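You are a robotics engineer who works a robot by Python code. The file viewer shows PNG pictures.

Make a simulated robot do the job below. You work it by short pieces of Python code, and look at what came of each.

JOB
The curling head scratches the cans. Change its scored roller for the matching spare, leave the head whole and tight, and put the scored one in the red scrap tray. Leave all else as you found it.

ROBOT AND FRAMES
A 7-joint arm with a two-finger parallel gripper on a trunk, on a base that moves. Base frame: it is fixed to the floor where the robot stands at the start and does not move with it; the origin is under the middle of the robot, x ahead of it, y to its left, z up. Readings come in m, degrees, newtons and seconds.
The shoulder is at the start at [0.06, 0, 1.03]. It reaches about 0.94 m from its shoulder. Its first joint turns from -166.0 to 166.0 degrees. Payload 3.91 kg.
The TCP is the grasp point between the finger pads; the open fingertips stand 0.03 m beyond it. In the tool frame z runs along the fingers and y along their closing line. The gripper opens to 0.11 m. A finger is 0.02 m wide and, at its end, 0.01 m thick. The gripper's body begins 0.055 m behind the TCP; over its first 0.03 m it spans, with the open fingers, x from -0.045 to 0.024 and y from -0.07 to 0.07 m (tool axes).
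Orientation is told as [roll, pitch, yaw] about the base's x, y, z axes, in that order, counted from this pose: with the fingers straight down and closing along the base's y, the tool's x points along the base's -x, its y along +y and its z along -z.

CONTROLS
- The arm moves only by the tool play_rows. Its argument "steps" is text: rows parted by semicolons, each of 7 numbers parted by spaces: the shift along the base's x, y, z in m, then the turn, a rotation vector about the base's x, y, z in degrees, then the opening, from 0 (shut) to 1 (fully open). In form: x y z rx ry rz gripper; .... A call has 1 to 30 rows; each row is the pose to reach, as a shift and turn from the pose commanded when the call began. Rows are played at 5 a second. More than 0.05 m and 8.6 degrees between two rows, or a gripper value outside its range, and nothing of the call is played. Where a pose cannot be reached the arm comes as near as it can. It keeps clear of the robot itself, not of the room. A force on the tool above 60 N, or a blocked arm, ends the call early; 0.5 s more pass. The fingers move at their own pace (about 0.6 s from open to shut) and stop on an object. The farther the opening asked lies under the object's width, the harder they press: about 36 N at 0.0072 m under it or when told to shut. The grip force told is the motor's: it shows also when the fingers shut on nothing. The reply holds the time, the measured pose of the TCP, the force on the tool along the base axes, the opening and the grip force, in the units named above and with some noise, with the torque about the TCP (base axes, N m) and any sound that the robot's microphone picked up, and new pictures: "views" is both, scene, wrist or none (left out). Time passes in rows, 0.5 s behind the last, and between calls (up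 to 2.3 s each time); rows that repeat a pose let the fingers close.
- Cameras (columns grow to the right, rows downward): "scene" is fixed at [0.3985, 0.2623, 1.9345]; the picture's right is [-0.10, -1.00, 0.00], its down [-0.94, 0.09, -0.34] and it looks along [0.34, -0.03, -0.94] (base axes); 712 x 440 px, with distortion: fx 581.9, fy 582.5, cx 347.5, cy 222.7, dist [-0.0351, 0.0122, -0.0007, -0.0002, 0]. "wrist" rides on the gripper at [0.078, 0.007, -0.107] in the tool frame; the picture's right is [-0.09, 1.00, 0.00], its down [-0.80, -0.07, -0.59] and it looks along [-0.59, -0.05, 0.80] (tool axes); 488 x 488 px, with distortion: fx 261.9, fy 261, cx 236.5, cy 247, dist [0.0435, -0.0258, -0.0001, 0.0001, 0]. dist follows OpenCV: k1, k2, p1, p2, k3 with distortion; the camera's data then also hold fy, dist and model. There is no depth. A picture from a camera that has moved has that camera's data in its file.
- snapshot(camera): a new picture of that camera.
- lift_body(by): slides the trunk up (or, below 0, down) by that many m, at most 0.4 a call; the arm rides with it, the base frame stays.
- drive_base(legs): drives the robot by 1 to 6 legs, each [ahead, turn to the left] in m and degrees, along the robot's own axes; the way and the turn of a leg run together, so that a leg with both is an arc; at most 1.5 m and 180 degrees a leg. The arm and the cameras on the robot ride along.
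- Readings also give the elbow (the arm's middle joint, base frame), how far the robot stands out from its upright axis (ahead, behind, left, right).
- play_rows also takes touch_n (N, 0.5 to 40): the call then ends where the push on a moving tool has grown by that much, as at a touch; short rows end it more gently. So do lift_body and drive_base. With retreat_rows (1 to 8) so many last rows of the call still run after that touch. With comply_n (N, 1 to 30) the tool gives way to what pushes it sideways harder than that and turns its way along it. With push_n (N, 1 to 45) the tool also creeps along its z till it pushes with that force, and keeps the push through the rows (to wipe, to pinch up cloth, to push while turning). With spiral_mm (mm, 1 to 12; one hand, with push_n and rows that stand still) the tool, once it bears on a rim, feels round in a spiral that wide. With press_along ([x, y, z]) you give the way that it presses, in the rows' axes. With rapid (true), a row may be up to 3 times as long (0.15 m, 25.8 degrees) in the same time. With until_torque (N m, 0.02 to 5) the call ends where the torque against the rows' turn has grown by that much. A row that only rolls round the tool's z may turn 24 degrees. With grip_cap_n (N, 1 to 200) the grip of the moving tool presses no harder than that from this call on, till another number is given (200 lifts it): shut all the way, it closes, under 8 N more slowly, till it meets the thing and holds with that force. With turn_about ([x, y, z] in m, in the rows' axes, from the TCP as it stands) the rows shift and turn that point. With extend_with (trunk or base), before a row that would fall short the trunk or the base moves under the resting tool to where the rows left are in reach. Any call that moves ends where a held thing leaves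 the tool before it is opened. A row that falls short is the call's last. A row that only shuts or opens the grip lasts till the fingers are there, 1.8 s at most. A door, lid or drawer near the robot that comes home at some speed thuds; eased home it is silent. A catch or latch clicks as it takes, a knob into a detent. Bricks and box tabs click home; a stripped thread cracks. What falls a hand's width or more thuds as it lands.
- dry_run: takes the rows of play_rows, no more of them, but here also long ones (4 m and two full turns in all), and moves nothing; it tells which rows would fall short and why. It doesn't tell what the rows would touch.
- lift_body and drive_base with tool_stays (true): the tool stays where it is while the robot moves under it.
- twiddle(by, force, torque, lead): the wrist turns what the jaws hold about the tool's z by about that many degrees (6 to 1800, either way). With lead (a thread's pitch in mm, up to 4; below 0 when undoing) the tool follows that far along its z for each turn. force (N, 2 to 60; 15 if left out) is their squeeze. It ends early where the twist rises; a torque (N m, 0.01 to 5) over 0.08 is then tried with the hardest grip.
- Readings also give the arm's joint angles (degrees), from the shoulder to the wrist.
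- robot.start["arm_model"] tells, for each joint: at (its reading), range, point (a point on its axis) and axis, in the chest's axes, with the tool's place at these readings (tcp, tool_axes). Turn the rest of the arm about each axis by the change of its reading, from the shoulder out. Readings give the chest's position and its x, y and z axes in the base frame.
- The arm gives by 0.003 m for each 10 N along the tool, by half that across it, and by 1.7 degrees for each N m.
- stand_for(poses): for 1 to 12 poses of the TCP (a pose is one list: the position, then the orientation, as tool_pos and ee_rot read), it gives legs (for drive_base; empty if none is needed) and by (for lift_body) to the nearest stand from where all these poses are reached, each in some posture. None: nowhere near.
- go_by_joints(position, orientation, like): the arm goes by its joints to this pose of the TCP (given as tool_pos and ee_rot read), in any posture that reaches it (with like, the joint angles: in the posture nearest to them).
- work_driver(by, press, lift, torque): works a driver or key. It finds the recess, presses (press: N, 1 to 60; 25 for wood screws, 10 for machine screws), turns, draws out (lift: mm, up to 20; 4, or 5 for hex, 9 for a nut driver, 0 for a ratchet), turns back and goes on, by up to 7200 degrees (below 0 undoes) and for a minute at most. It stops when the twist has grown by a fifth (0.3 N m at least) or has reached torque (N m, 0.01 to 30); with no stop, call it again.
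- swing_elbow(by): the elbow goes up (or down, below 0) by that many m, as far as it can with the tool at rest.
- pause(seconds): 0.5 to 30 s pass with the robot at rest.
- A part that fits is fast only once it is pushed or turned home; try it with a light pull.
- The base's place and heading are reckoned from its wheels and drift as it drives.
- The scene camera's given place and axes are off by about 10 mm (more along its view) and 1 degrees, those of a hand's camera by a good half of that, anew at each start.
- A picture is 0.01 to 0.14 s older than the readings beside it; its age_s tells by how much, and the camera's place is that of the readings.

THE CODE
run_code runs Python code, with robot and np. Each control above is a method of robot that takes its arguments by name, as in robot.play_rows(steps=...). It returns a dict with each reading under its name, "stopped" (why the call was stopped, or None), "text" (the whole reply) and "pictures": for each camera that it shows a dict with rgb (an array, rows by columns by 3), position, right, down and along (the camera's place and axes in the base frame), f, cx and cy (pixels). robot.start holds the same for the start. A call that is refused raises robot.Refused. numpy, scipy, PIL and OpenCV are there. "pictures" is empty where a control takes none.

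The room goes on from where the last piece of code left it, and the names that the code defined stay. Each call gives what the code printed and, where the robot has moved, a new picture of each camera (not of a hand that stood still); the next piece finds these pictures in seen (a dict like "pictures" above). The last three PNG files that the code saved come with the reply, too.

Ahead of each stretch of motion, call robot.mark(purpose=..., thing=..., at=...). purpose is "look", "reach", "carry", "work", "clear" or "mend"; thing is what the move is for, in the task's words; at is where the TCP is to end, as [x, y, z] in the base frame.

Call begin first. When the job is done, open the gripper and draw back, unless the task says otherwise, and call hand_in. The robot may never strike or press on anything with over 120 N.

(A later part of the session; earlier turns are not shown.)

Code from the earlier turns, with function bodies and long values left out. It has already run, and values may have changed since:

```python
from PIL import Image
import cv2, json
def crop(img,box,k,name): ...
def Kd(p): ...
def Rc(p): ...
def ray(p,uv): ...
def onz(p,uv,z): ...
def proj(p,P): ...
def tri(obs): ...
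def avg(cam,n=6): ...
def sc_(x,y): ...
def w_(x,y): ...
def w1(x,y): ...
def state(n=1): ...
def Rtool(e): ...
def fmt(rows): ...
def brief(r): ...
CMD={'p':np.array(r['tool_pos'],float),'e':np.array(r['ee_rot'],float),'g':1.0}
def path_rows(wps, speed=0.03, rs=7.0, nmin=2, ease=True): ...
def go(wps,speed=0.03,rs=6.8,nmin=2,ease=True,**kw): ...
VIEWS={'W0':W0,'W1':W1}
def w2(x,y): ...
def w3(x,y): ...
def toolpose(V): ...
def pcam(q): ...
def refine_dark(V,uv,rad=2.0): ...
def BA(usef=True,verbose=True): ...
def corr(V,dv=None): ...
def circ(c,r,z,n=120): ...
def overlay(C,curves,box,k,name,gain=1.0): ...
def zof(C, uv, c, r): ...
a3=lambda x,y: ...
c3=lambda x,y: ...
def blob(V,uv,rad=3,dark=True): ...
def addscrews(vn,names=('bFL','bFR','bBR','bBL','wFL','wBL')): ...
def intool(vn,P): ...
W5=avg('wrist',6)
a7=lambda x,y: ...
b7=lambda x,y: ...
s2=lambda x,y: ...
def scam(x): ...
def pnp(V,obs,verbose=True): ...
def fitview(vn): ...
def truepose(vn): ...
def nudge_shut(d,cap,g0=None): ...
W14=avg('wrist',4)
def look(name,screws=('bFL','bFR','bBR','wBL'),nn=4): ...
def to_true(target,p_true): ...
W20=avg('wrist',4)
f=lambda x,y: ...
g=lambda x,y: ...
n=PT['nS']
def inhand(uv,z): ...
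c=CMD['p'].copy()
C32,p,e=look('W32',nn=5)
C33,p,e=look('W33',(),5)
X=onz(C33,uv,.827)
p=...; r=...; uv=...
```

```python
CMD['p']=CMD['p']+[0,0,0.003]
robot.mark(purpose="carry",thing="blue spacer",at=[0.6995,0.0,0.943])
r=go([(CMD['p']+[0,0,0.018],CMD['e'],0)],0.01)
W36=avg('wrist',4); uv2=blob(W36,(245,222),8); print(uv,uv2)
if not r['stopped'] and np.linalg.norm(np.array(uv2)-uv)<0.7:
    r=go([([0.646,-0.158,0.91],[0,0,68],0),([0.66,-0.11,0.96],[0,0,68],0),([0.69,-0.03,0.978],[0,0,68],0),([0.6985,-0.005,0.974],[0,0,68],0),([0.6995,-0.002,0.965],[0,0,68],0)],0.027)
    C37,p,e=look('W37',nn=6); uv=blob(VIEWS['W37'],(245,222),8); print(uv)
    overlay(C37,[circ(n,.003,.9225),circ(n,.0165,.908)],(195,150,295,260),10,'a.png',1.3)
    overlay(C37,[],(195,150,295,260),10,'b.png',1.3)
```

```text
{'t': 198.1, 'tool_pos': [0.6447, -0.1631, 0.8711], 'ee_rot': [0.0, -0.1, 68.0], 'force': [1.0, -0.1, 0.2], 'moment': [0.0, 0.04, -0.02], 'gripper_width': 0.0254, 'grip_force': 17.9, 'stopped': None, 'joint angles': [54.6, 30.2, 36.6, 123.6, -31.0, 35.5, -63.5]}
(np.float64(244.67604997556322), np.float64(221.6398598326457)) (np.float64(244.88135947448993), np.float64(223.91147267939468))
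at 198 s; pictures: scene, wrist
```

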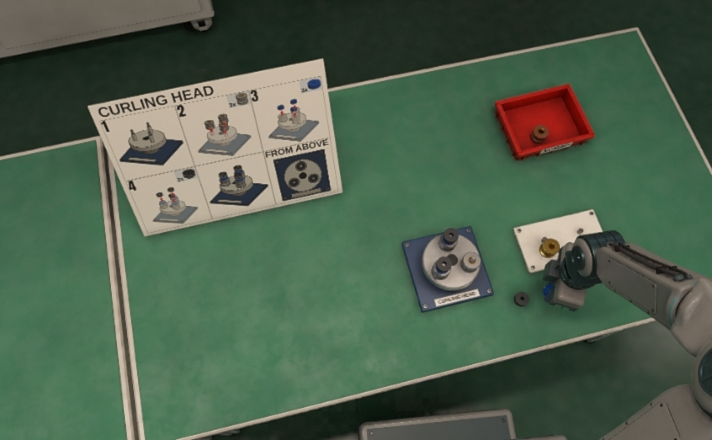

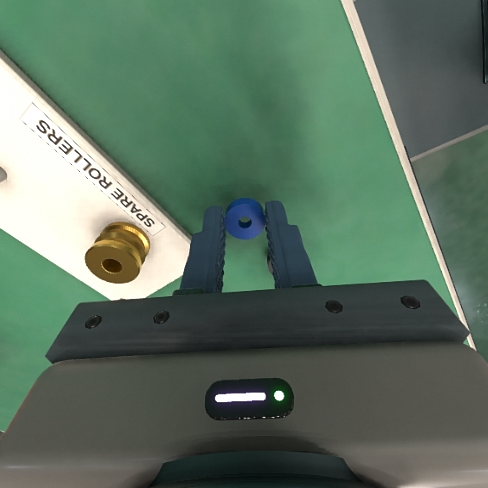

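```python
def bluemask(V):
    im=cv2.resize(V['rgb'][190:250,215:275],None,fx=8,fy=8,interpolation=cv2.INTER_CUBIC).astype(float)
    return im
a=bluemask(VIEWS['W35']); b=bluemask(W36)
Image.fromarray(np.clip(255*(np.hstack([a,b])/255)**.7,0,255).astype(np.uint8)).resize((1440,720),Image.BICUBIC).save('a.png')
for im in(a,b):
    m=((im[...,2]-im[...,1])>0.33*im[...,2])&(im[...,2]>35)
    ys,xs=np.nonzero(m[:,120:360]); print(ys.min()/8,ys.max()/8)
```

```text
8.375 48.75
8.5 48.625
at 198 s; pictures: a.png
```

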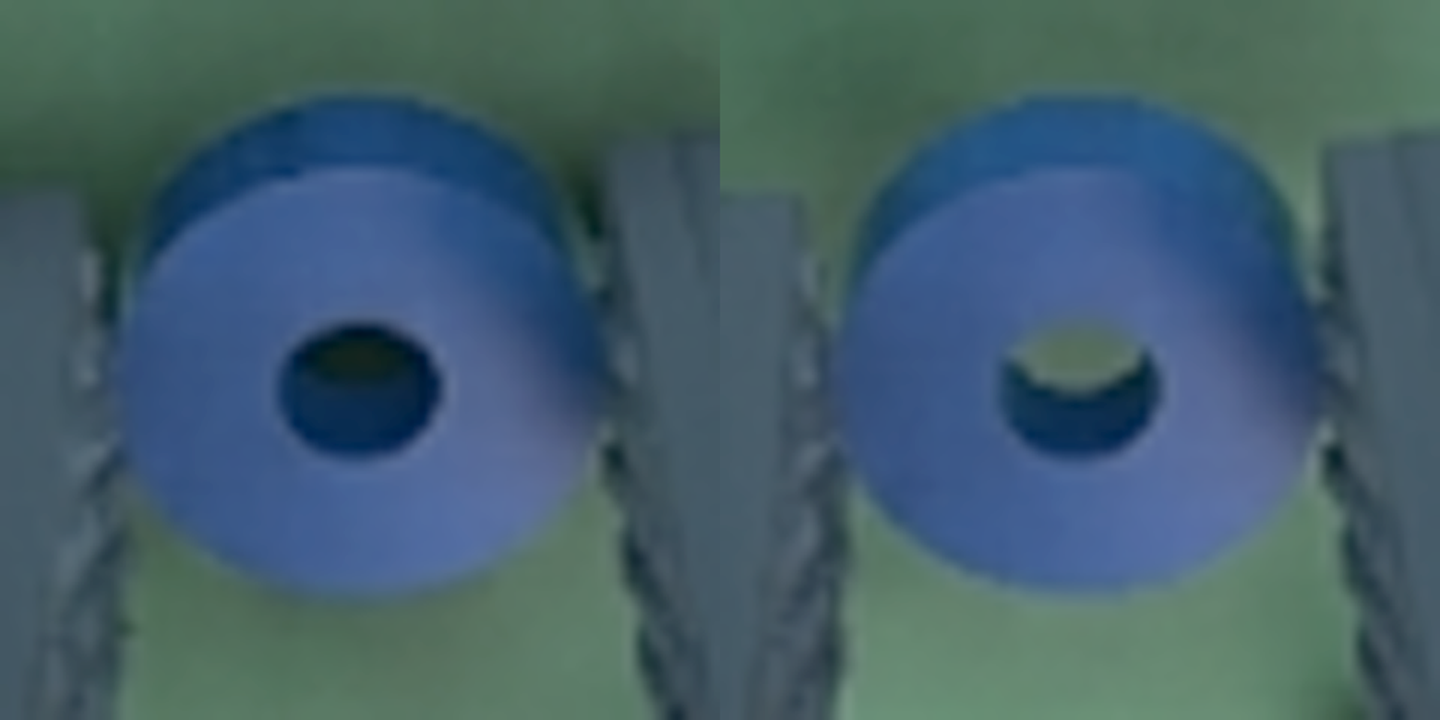

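```python
r=go([([0.646,-0.158,0.91],[0,0,68],0),([0.66,-0.11,0.962],[0,0,68],0),([0.69,-0.03,0.98],[0,0,68],0),([0.6985,-0.005,0.976],[0,0,68],0),([0.6995,-0.002,0.967],[0,0,68],0)],0.027)
C37,p,e=look('W37',nn=6)
uvP=(215+360/12-.5,190+391/12-.5)
for z in(.026,.027,.028): print(z,inhand(uvP,z))
uvP0=(195+400/8-.5,160+517/8-.5); print('first grip',inhand(uvP0,.0239),intool('W18',np.array([n[0],n[1],.9162]))[0])
overlay(C37,[circ(n,.003,.9225),circ(n,.0165,.908)],(195,150,295,260),10,'a.png',1.3)
```

```text
{'t': 200.7, 'tool_pos': [0.6987, -0.0006, 0.9665], 'ee_rot': [0.1, -0.1, 68.0], 'force': [-0.5, -0.8, 0.5], 'moment': [-0.02, -0.01, 0.0], 'gripper_width': 0.0254, 'grip_force': 17.4, 'stopped': None, 'joint angles': [39.3, 23.5, 46.8, 115.4, -22.1, 50.2, -48.1]}
pnp [-0.0008  0.0006 -0.0006] [ 0.039   0.055  -0.0306] 5.742862943002389 tool [ 0.6989 -0.0013  0.9674]
W37 ['bFL', 'bFR', 'bBR', 'wBL'] true [ 0.6989 -0.0013  0.9674] [ 0.0757 -0.1625 68.0602] cmd [ 0.6995 -0.002   0.967 ] err [-0.0006  0.0007  0.0004]
0.026 [-0.0005 -0.      0.026 ]
0.027 [-0.0011 -0.      0.027 ]
0.028 [-0.0017 -0.0001  0.028 ]
first grip [-0.0006 -0.0001  0.0239] [-0.0002 -0.0002  0.0246]
at 201 s; pictures: scene, wrist, a.png
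```

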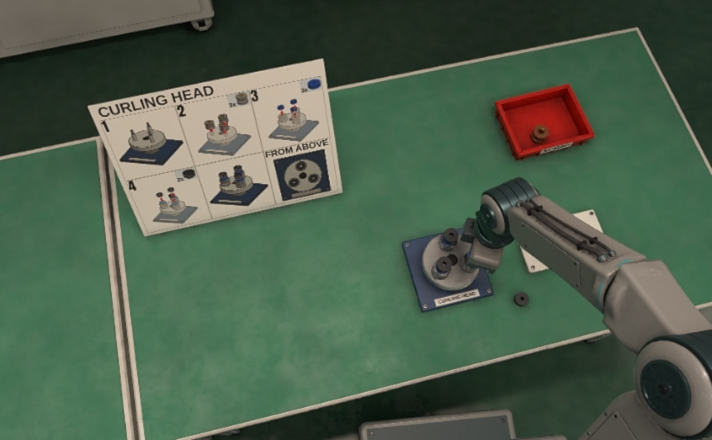

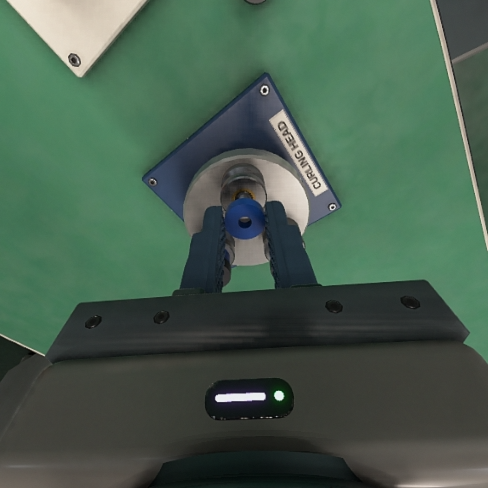

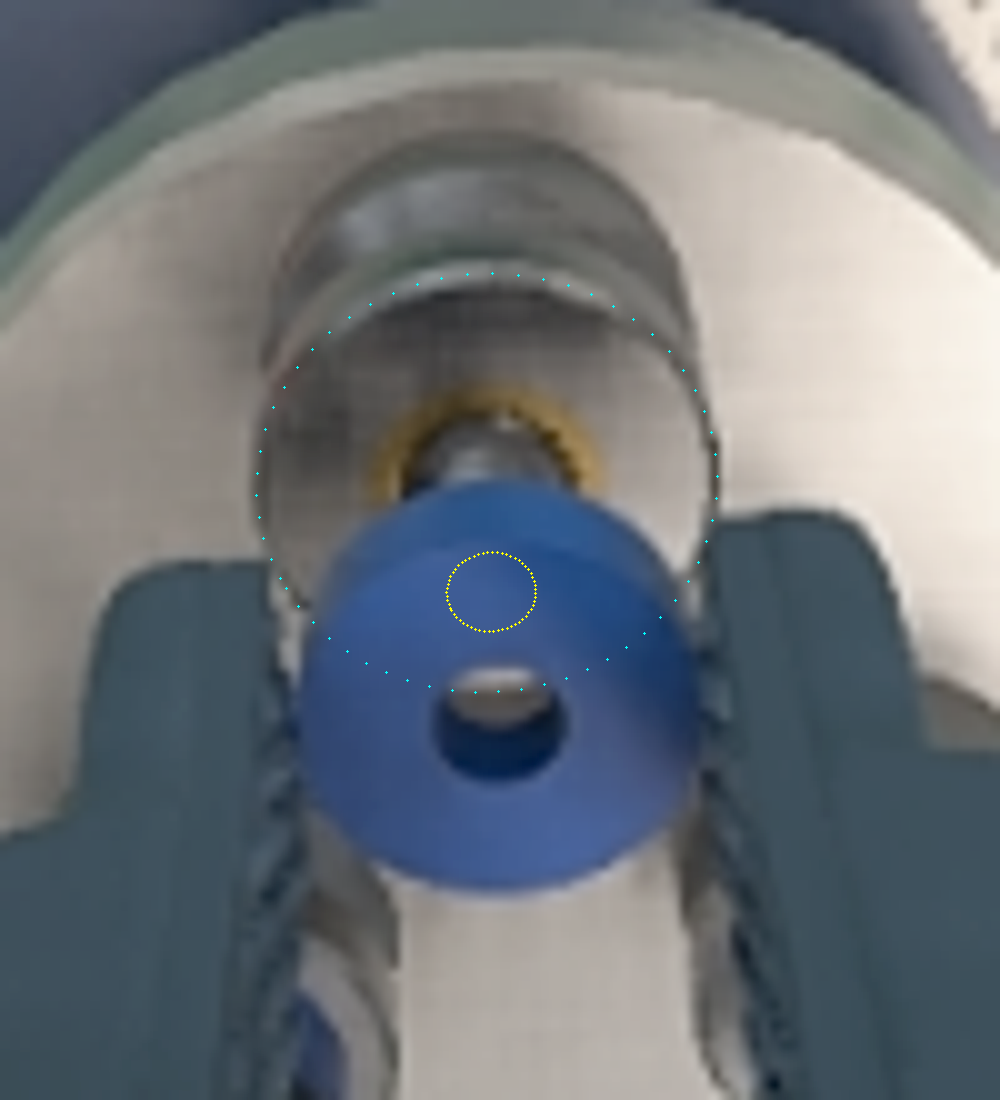

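```python
c=CMD['p'].copy()
r=go([(c+[0.0004,0.0008,-0.004],CMD['e'],0),(c+[0.0005,0.0008,-0.028],CMD['e'],0)],0.003,ease=False,touch_n=4)
C38,p,e=look('W38',nn=6)
overlay(C38,[circ(n,.003,.9225),circ(n,.013,.9162)],(195,160,295,270),10,'a.png',1.3)
```

```text
{'t': 202.2, 'tool_pos': [0.7016, 0.0001, 0.959], 'ee_rot': [0.1, -0.1, 68.0], 'force': [-0.3, 0.4, -0.5], 'moment': [-0.02, -0.01, 0.0], 'gripper_width': 0.0254, 'grip_force': 17.8, 'stopped': "stopped in row 5: the force on the tool changed by as much as was asked; the commanded pose now lies on the row's line, as far along as the tool got", 'joint angles': [38.3, 24.5, 46.0, 115.5, -23.0, 49.3, -47.2]}
pnp [0.0007 0.0005 0.0005] [ 0.0569 -0.0257 -0.0959] 4.925984447196547 tool [ 0.701  -0.0004  0.9588]
W38 ['bFL', 'bFR', 'bBR', 'wBL'] true [ 0.701  -0.0004  0.9588] [ 0.0478 -0.1278 68.1211] cmd [0.7016 0.0001 0.959 ] err [-0.0006 -0.0005 -0.0002]
at 202 s; pictures: scene, wrist, a.png
```

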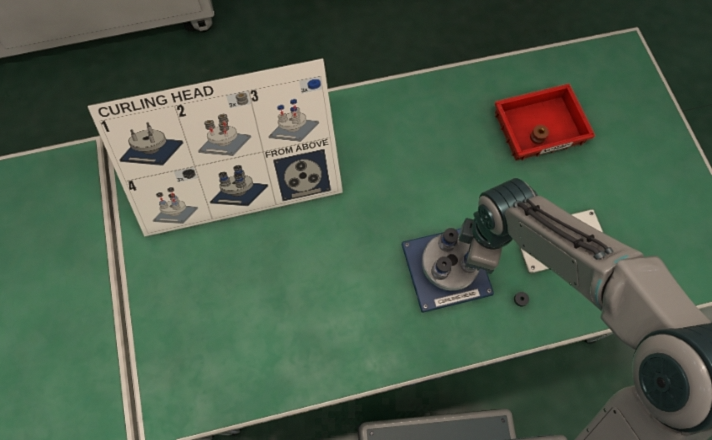

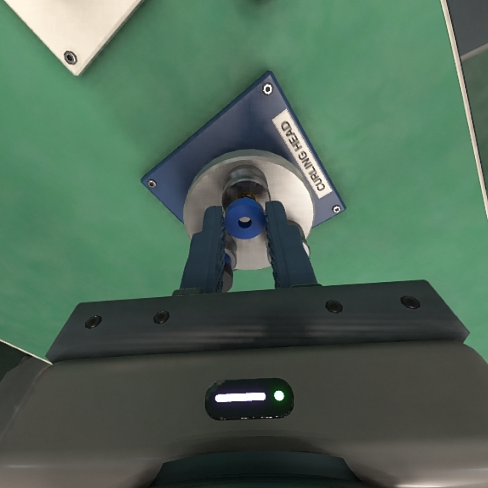

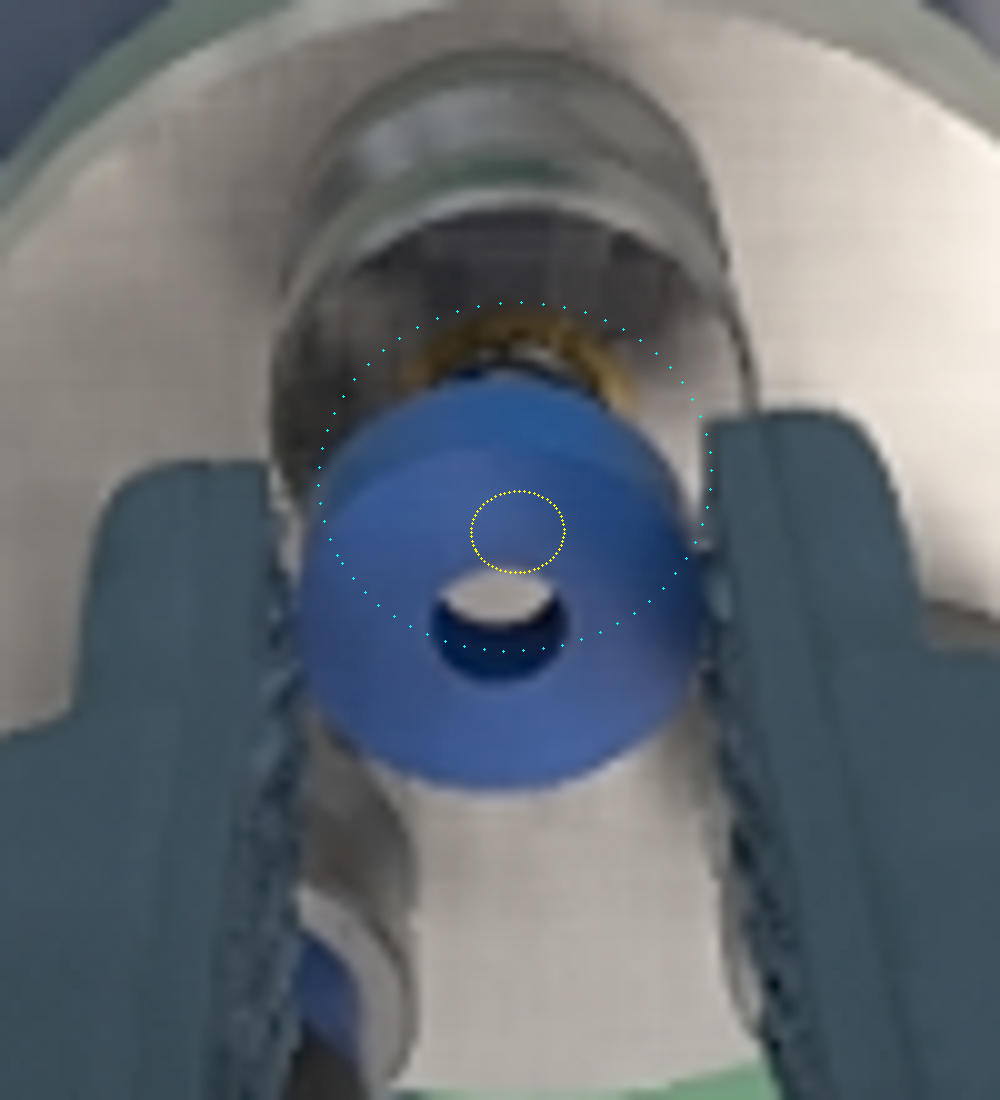

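```python
r=go([(CMD['p']+[-0.0016,-0.0005,0.0004],CMD['e'],0)],0.002,nmin=2)
C39,p,e=look('W39',nn=6)
print('axis err',p[:2]+np.array([0.0004,0.001])-n[:2])
overlay(C39,[circ(n,.003,.9225),circ(n,.013,.9162)],(195,160,295,270),10,'a.png',1.3)
```

```text
{'t': 203.0, 'tool_pos': [0.6986, 0.0004, 0.9607], 'ee_rot': [0.1, -0.1, 68.0], 'force': [0.1, 0.1, -0.4], 'moment': [0.0, 0.0, -0.01], 'gripper_width': 0.0254, 'grip_force': 17.7, 'stopped': None, 'joint angles': [38.6, 24.0, 46.3, 115.9, -22.6, 49.3, -47.5]}
pnp [-0.0004 -0.0004  0.0002] [-0.0098  0.0332 -0.0741] 2.3116163406423893 tool [0.6988 0.0004 0.9612]
W39 ['bFL', 'bFR', 'bBR', 'wBL'] true [0.6988 0.0004 0.9612] [ 0.0917 -0.0002 68.0489] cmd [ 0.7    -0.0004  0.9594] err [-0.0012  0.0008  0.0018]
axis err [-0.0005  0.0012]
at 203 s; pictures: scene, wrist, a.png
```

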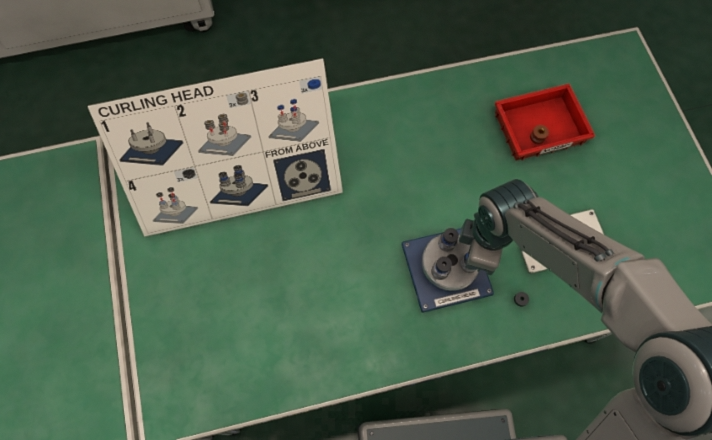

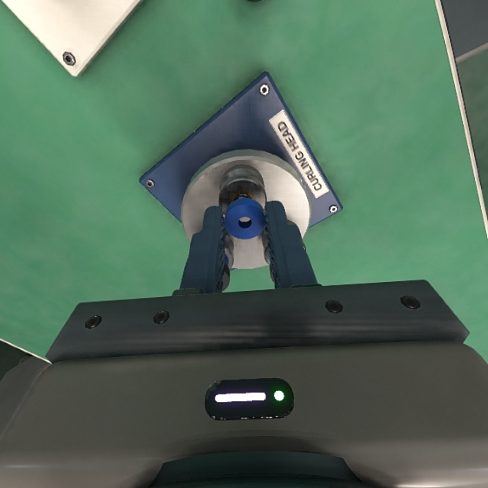

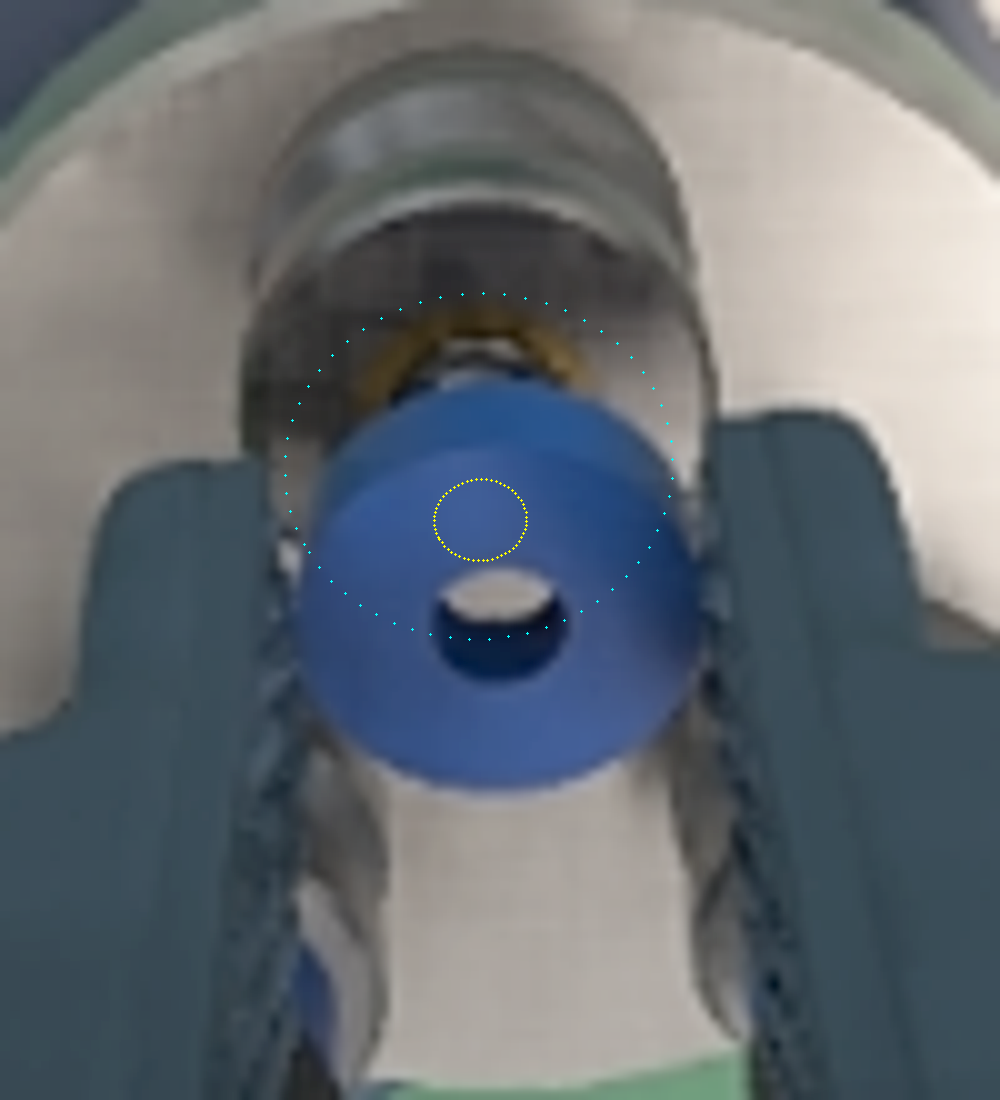

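```python
c=CMD['p'].copy()
r=go([(c+[0.0001,-0.0009,-0.0012],CMD['e'],0),(c+[0.0001,-0.0009,-0.021],CMD['e'],0)],0.0015,ease=False,touch_n=5)
C40,p,e=look('W40',nn=6)
print('axis err',p[:2]+np.array([0.0004,0.001])-n[:2])
overlay(C40,[circ(n,.003,.9225),circ(n,.013,.9162)],(195,160,295,270),10,'a.png',1.3)
```

```text
{'t': 206.4, 'tool_pos': [0.7003, -0.0009, 0.9444], 'ee_rot': [0.1, -0.1, 68.0], 'force': [0.2, -0.8, 0.9], 'moment': [-0.03, -0.02, -0.03], 'gripper_width': 0.0254, 'grip_force': 17.8, 'stopped': "stopped in row 14: the force on the tool changed by as much as was asked; the commanded pose now lies on the row's line, as far along as the tool got", 'joint angles': [37.5, 25.5, 44.8, 116.8, -24.3, 47.1, -46.2]}
pnp [-0.0006 -0.0012  0.0001] [-0.0799  0.0118  0.0633] 7.140728737195447 tool [ 0.6985 -0.0013  0.9449]
W40 ['bFL', 'bFR', 'bBR', 'wBL'] true [ 0.6985 -0.0013  0.9449] [ 0.1542 -0.0515 68.0542] cmd [ 0.7003 -0.0009  0.9444] err [-0.0018 -0.0004  0.0005]
axis err [-0.0007 -0.0004]
at 206 s; pictures: scene, wrist, a.png
```

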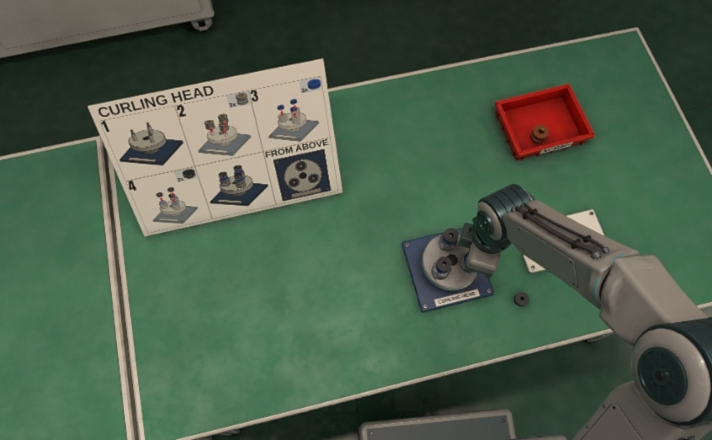

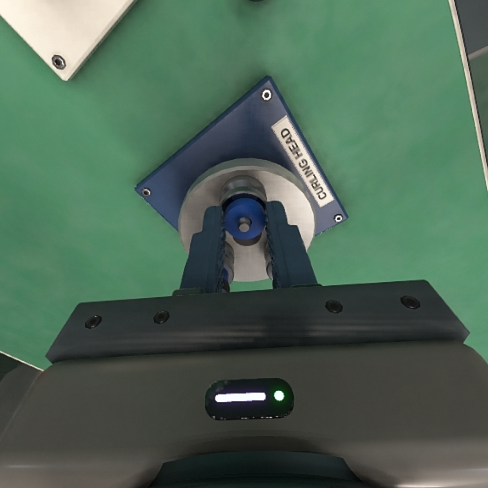

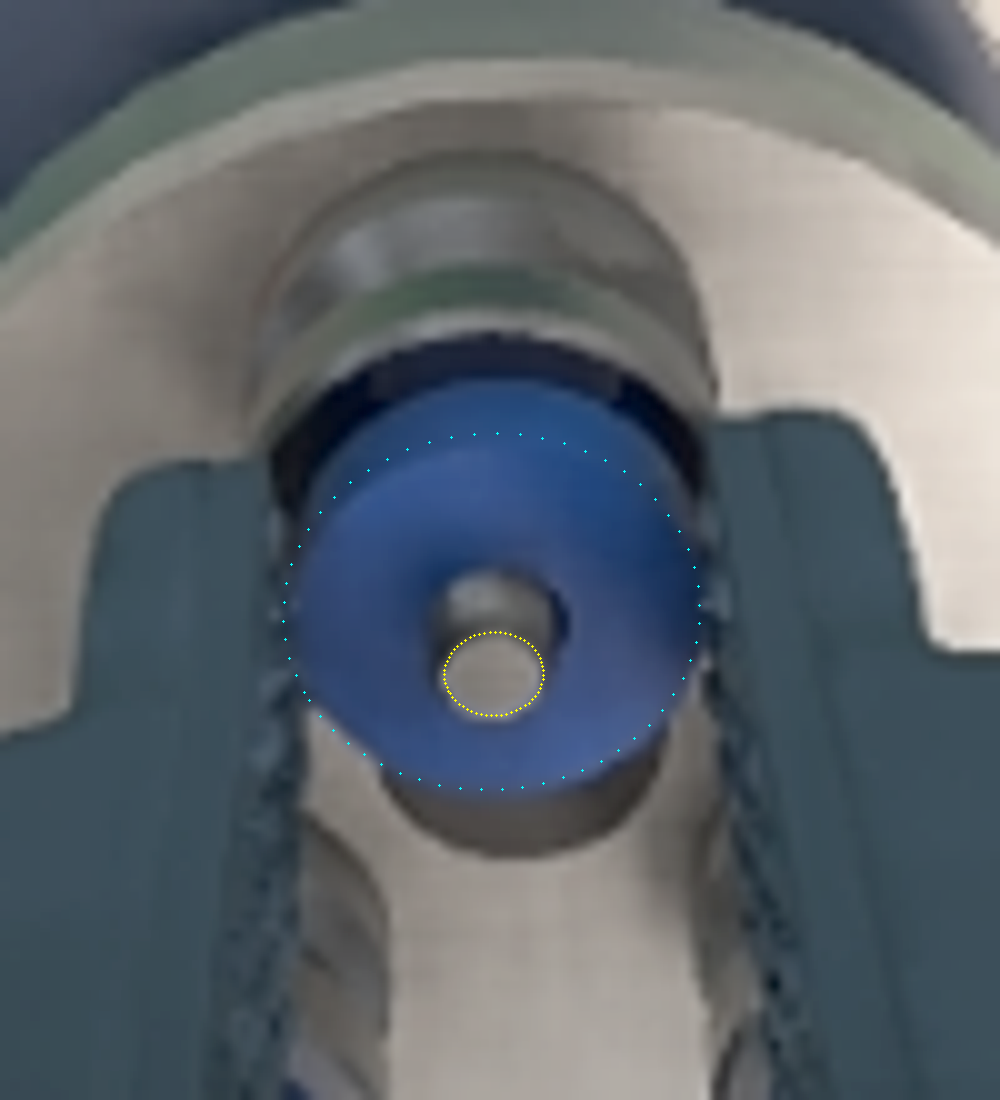

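```python
CMD['p']=np.array([0.6995,-0.002,0.9435])
robot.mark(purpose="clear",thing="blue spacer",at=[0.6995,0.0,0.965])
r=robot.play_rows(steps=fmt([[0,0,0,0,0,0,0.038/.11]])); CMD['g']=0.038/.11
C41,p,e=look('W41',nn=4)
overlay(C41,[circ(n,.003,.9225),circ(n,.013,.9162)],(195,160,295,270),8,'b.png',1.3)
robot.mark(purpose="reach",thing="nut",at=[0.635,-0.107,0.855])
r=go([([0.6995,-0.003,0.964],[0,0,68],0.038),([0.685,-0.03,0.974],[0,0,68],0.039),([0.648,-0.09,0.945],[0,0,68],0.04),([0.636,-0.106,0.90],[0,0,68],0.04),([0.635,-0.107,0.875],[0,0,68],0.04)],0.027)
C42,p,e=look('W42',('wFL','wBL','bFR'),5)
uv=blob(VIEWS['W42'],proj(C42,[0.635,-0.107,0.835])[0],8); X=onz(C42,uv,.835); print(uv,X)
overlay(C42,[circ(X,.0138,.835),circ(X,.004,.835)],(195,150,295,275),8,'a.png',1.4)
```

```text
pnp [-0.0005 -0.0011 -0.0001] [-0.068   0.011   0.0922] 6.325783228325421 tool [ 0.6986 -0.001   0.9447]
W41 ['bFL', 'bFR', 'bBR', 'wBL'] true [ 0.6986 -0.001   0.9447] [ 0.1632 -0.0583 68.0898] cmd [ 0.6995 -0.002   0.9435] err [-0.0009  0.001   0.0012]
{'t': 209.4, 'tool_pos': [0.6358, -0.1057, 0.875], 'ee_rot': [0.0, 0.0, 68.1], 'force': [0.1, 0.5, -0.4], 'moment': [0.01, 0.0, -0.04], 'gripper_width': 0.0391, 'grip_force': 0.1, 'stopped': None, 'joint angles': [48.1, 26.9, 36.6, 128.7, -29.7, 32.6, -56.6]}
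pnp [-0.0001  0.0008  0.0004] [ 0.0681  0.0367 -0.0274] 4.89153694647025 tool [ 0.6343 -0.1058  0.8751]
W42 ['wFL', 'wBL', 'bFR'] true [ 0.6343 -0.1058  0.8751] [-0.0765 -0.2111 68.0326] cmd [ 0.635 -0.107  0.875] err [-0.0007  0.0012  0.0001]
(np.float64(242.48388479589366), np.float64(209.08183232848702)) [ 0.6349 -0.1068  0.835 ]
at 209 s; pictures: scene, wrist, b.png, a.png
```

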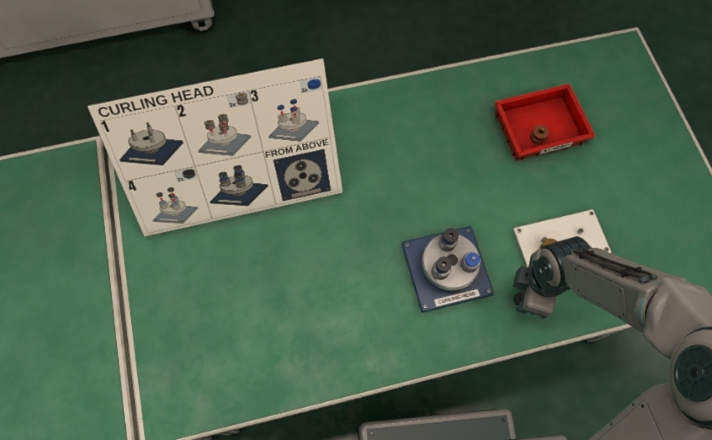

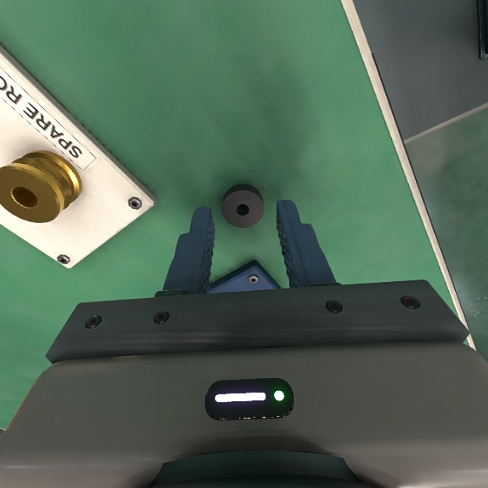

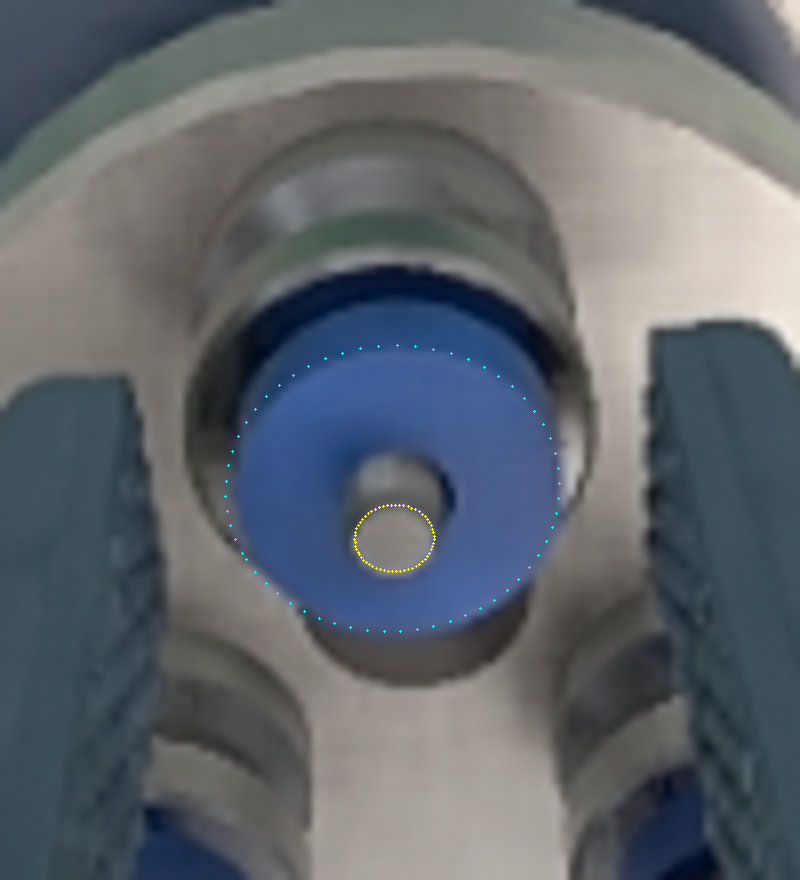

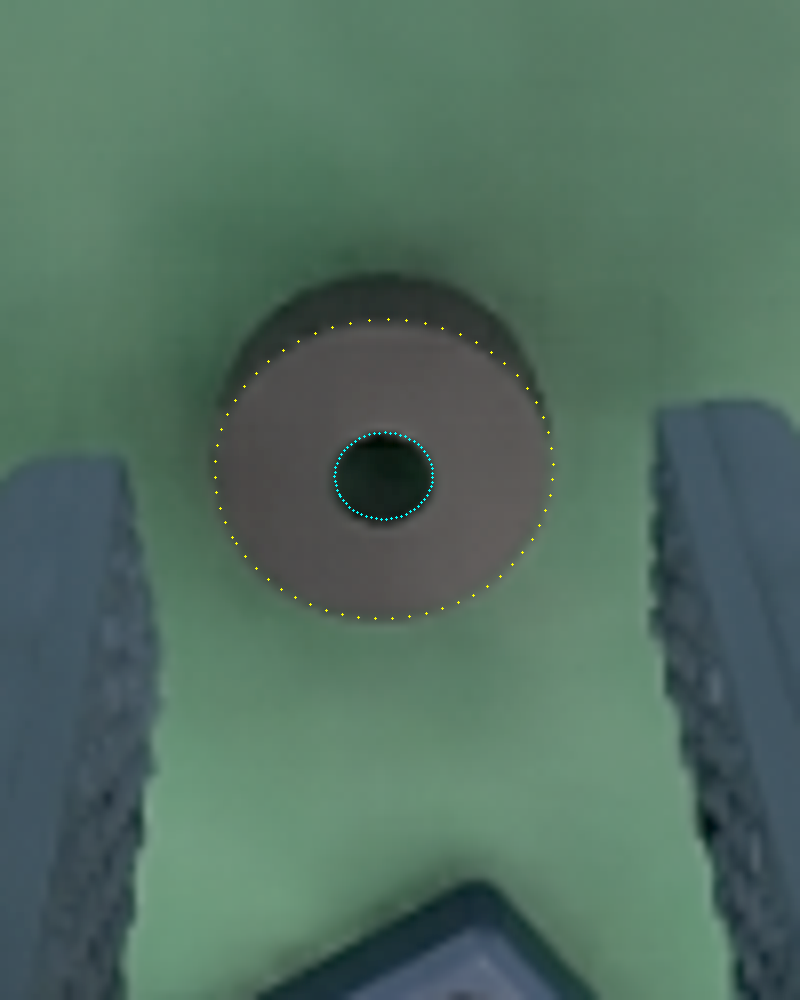

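```python
r=go([(CMD['p']+[0.0004,-0.0004,-0.0207],CMD['e'],0.035)],0.007)
C43,p,e=look('W43',('wFL','wBL'),4); uv=blob(VIEWS['W43'],(245,226),9); print(uv,inhand(uv,p[2]-.835))
if abs(uv[0]-244.7)<2.5 and abs(uv[1]-226)<3:
    r=nudge_shut([0,0,0],22)
    C44,p,e=look('W44',('wFL','wBL'),4); uv=blob(VIEWS['W44'],(245,226),9); print(uv,inhand(uv,p[2]-.835))
    print('ref W5',blob(W5,(245,226),9),intool('W5',n)[0],'W14',blob(W14,(245,226),9),truepose('W14')[0])
    overlay(C44,[],(195,160,295,270),8,'a.png',1.3)
```

```text
{'t': 210.6, 'tool_pos': [0.6362, -0.1067, 0.855], 'ee_rot': [0.0, 0.0, 68.0], 'force': [-0.1, -0.7, 0.1], 'moment': [-0.03, -0.02, 0.0], 'gripper_width': 0.0349, 'grip_force': 0.0, 'stopped': None, 'joint angles': [45.7, 29.3, 33.7, 129.0, -32.7, 29.9, -54.2]}
pnp [0.0006 0.     0.0008] [-0.0082 -0.0581 -0.0159] 3.431725745167763 tool [ 0.6343 -0.1074  0.8557]
W43 ['wFL', 'wBL'] true [ 0.6343 -0.1074  0.8557] [-0.0836 -0.103  68.192 ] cmd [ 0.6354 -0.1074  0.8543] err [-0.0011  0.      0.0014]
(np.float64(244.30543267616395), np.float64(226.52259811410954)) [-0.0003 -0.0002  0.0207]
{'t': 211.5, 'tool_pos': [0.6361, -0.1065, 0.8547], 'ee_rot': [0.0, 0.0, 68.0], 'force': [0.2, 0.2, 0.7], 'moment': [-0.01, -0.02, -0.01], 'gripper_width': 0.0269, 'grip_force': 21.0, 'stopped': None, 'joint angles': [45.6, 29.3, 33.6, 129.0, -32.7, 29.9, -54.1]}
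pnp [0.0006 0.0001 0.0008] [-0.0074 -0.0562 -0.0103] 3.198820838176184 tool [ 0.6341 -0.1072  0.8554]
W44 ['wFL', 'wBL'] true [ 0.6341 -0.1072  0.8554] [-0.0684 -0.086  68.1902] cmd [ 0.6354 -0.1074  0.8543] err [-0.0013  0.0002  0.0011]
(np.float64(244.7483422275558), np.float64(226.6756083719599)) [-0.0002  0.      0.0204]
ref W5 (np.float64(244.67684665881166), np.float64(226.26372069130352)) [ 0.0003 -0.0002  0.0197] W14 (np.float64(244.6128557923575), np.float64(225.7403964595932)) [ 0.6351 -0.1068  0.8554]
at 212 s; pictures: scene, wrist, a.png
```

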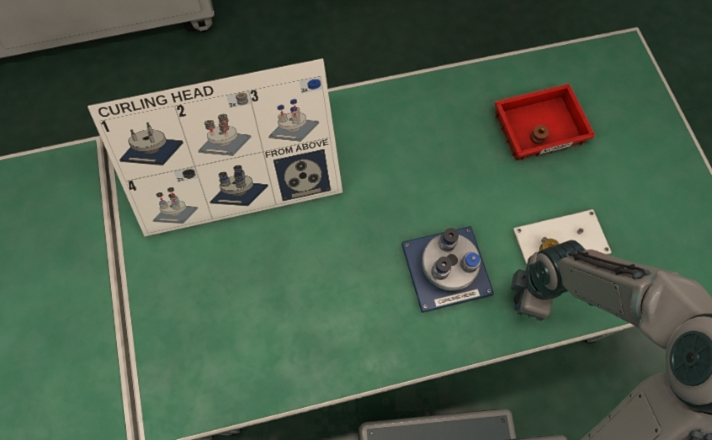

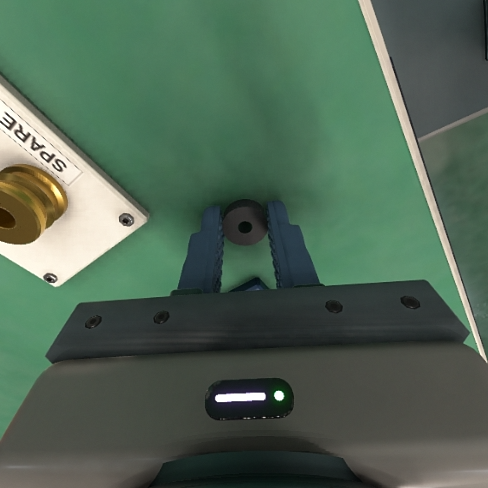

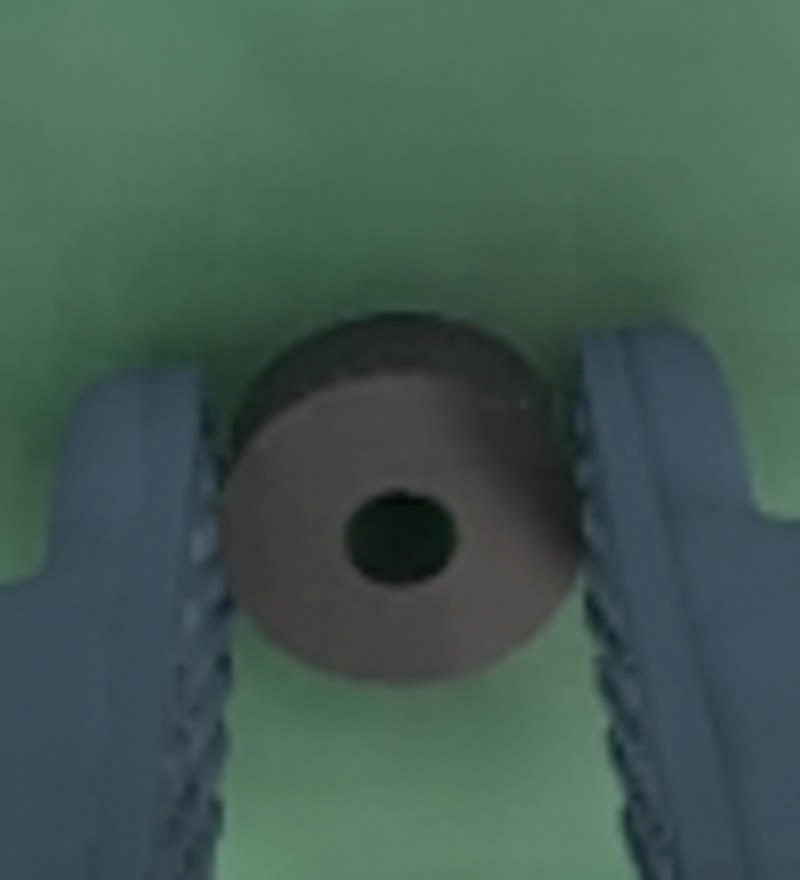

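```python
robot.mark(purpose="carry",thing="nut",at=[0.6995,0.0,0.957])
r=go([([0.636,-0.106,0.90],[0,0,68],0),([0.648,-0.088,0.955],[0,0,68],0),([0.685,-0.028,0.98],[0,0,68],0),([0.6985,-0.004,0.976],[0,0,68],0),([0.6998,-0.001,0.9645],[0,0,68],0)],0.025)
C45,p,e=look('W45',nn=6); print(blob(VIEWS['W45'],(245,226),9))
print('axis err',p[:2]+np.array([0.0001,0.0002])-n[:2])
overlay(C45,[circ(n,.003,.9225),circ(n,.013,.9162)],(195,150,295,270),9,'a.png',1.3)
```

```text
{'t': 214.1, 'tool_pos': [0.6993, -0.0004, 0.9655], 'ee_rot': [0.1, 0.0, 68.0], 'force': [0.0, -0.1, 0.3], 'moment': [-0.02, 0.01, -0.01], 'gripper_width': 0.0268, 'grip_force': 21.1, 'stopped': None, 'joint angles': [38.4, 23.3, 45.7, 115.8, -21.8, 49.5, -48.3]}
pnp [-0.0005  0.0006  0.0001] [ 0.0508  0.038  -0.022 ] 2.23545922778945 tool [ 0.6985 -0.0011  0.9646]
W45 ['bFL', 'bFR', 'bBR', 'wBL'] true [ 0.6985 -0.0011  0.9646] [ 0.0973 -0.0461 68.0812] cmd [ 0.6998 -0.001   0.9645] err [-0.0013 -0.0001  0.0001]
(np.float64(244.60300260401678), np.float64(226.7733593016391))
axis err [-0.0011 -0.0011]
at 214 s; pictures: scene, wrist, a.png
```

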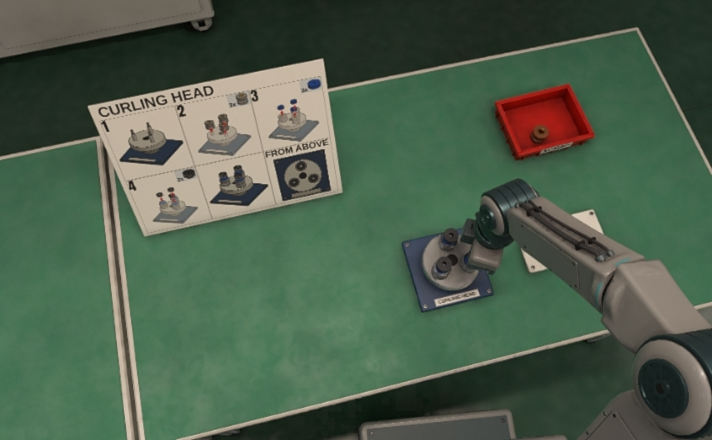

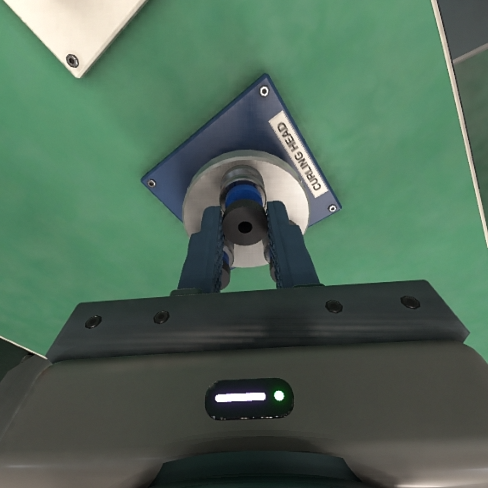

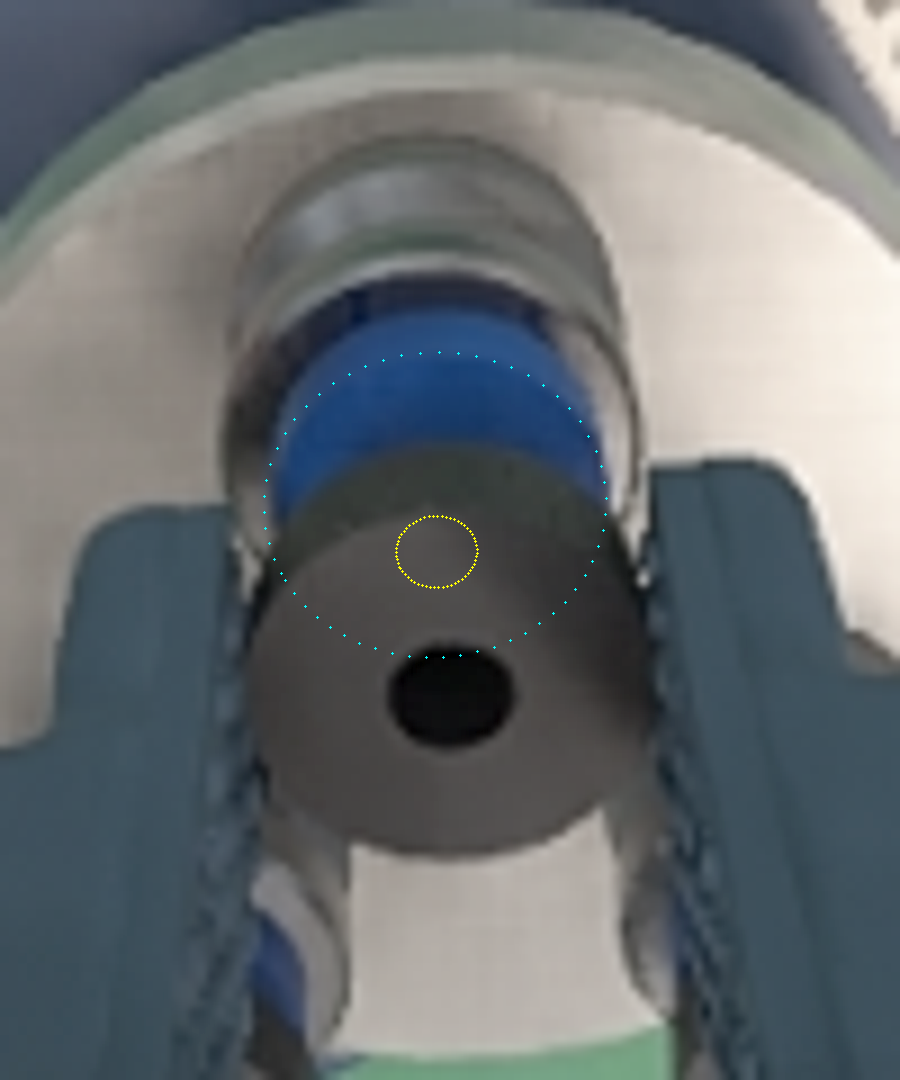

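```python
c=CMD['p'].copy()
r=go([(c+[0.0006,0.001,-0.002],CMD['e'],0),(c+[0.0006,0.001,-0.0045],CMD['e'],0)],0.0015,ease=False,touch_n=4)
C46,p,e=look('W46',nn=6)
err=p[:2]+np.array([0.0001,0.0002])-n[:2]; print('axis err',err)
if np.linalg.norm(err)<0.0012 and not r['stopped']:
    c=CMD['p'].copy(); d=-0.6*err
    r=go([(c+[d[0],d[1],-0.001],CMD['e'],0),(c+[d[0],d[1],-0.008],CMD['e'],0)],0.0012,ease=False,touch_n=5)
    C47,p,e=look('W47',nn=6); print(blob(VIEWS['W47'],(245,226),9))
    print('axis err',p[:2]+np.array([0.0001,0.0002])-n[:2])
    overlay(C47,[circ(n,.004,.9367),circ(n,.0138,.9367)],(195,150,295,270),9,'a.png',1.3)
```

```text
{'t': 215.3, 'tool_pos': [0.6984, 0.0004, 0.9617], 'ee_rot': [0.1, 0.0, 68.0], 'force': [0.7, 0.4, -0.6], 'moment': [-0.02, 0.04, 0.0], 'gripper_width': 0.0268, 'grip_force': 21.4, 'stopped': None, 'joint angles': [38.0, 23.6, 45.4, 116.0, -22.1, 49.0, -47.9]}
pnp [-0.0003 -0.0011  0.0002] [-0.079   0.0165 -0.0319] 5.53715436449857 tool [0.6983 0.0002 0.961 ]
W46 ['bFL', 'bFR', 'bBR', 'wBL'] true [0.6983 0.0002 0.961 ] [-0.064  -0.0683 68.0602] cmd [0.7004 0.     0.96  ] err [-0.0021  0.0002  0.001 ]
axis err [-0.0013  0.0003]
at 215 s; pictures: scene, wrist
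```

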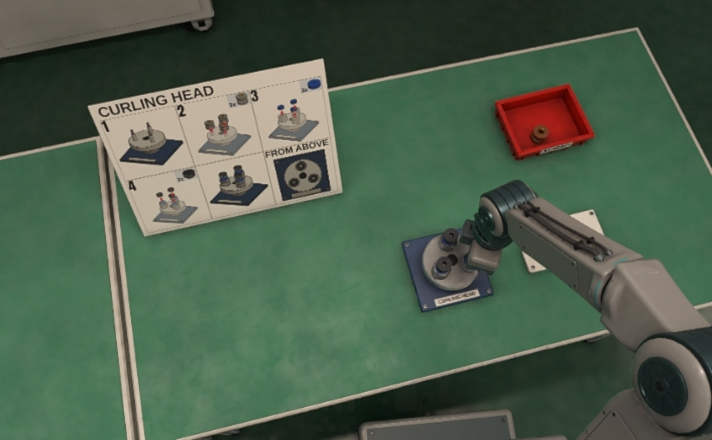

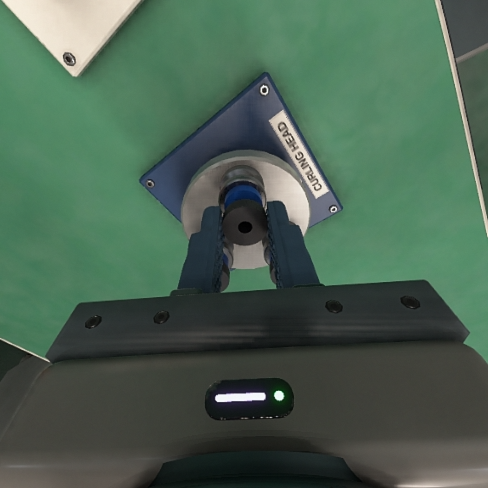

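```python
c=CMD['p'].copy(); d=[0.0009,-0.0002]
r=go([(c+[d[0],d[1],-0.001],CMD['e'],0),(c+[d[0],d[1],-0.008],CMD['e'],0)],0.0012,ease=False,touch_n=5)
C47,p,e=look('W47',nn=6); print(blob(VIEWS['W47'],(245,226),9))
print('axis err',p[:2]+np.array([0.0001,0.0002])-n[:2])
overlay(C47,[circ(n,.004,.9367),circ(n,.0138,.9367)],(195,150,295,270),9,'a.png',1.3)
```

```text
{'t': 216.4, 'tool_pos': [0.7002, 0.0008, 0.9599], 'ee_rot': [0.0, 0.0, 68.0], 'force': [0.5, -0.5, -0.1], 'moment': [-0.02, 0.0, -0.05], 'gripper_width': 0.0266, 'grip_force': 19.4, 'stopped': "stopped in row 3: the force on the tool changed by as much as was asked; the commanded pose now lies on the row's line, as far along as the tool got", 'joint angles': [37.7, 24.0, 45.2, 115.9, -22.4, 48.8, -47.7]}
pnp [-0.0004 -0.0005 -0.0004] [-0.0035  0.0455 -0.1293] 4.223786370144595 tool [0.6995 0.0002 0.9595]
W47 ['bFL', 'bFR', 'bBR', 'wBL'] true [0.6995 0.0002 0.9595] [-0.134  -0.1353 68.1047] cmd [0.7002 0.0008 0.9599] err [-0.0007 -0.0006 -0.0004]
(np.float64(244.57593992323285), np.float64(224.59465831611885))
axis err [-0.      0.0003]
at 216 s; pictures: scene, wrist, a.png
```

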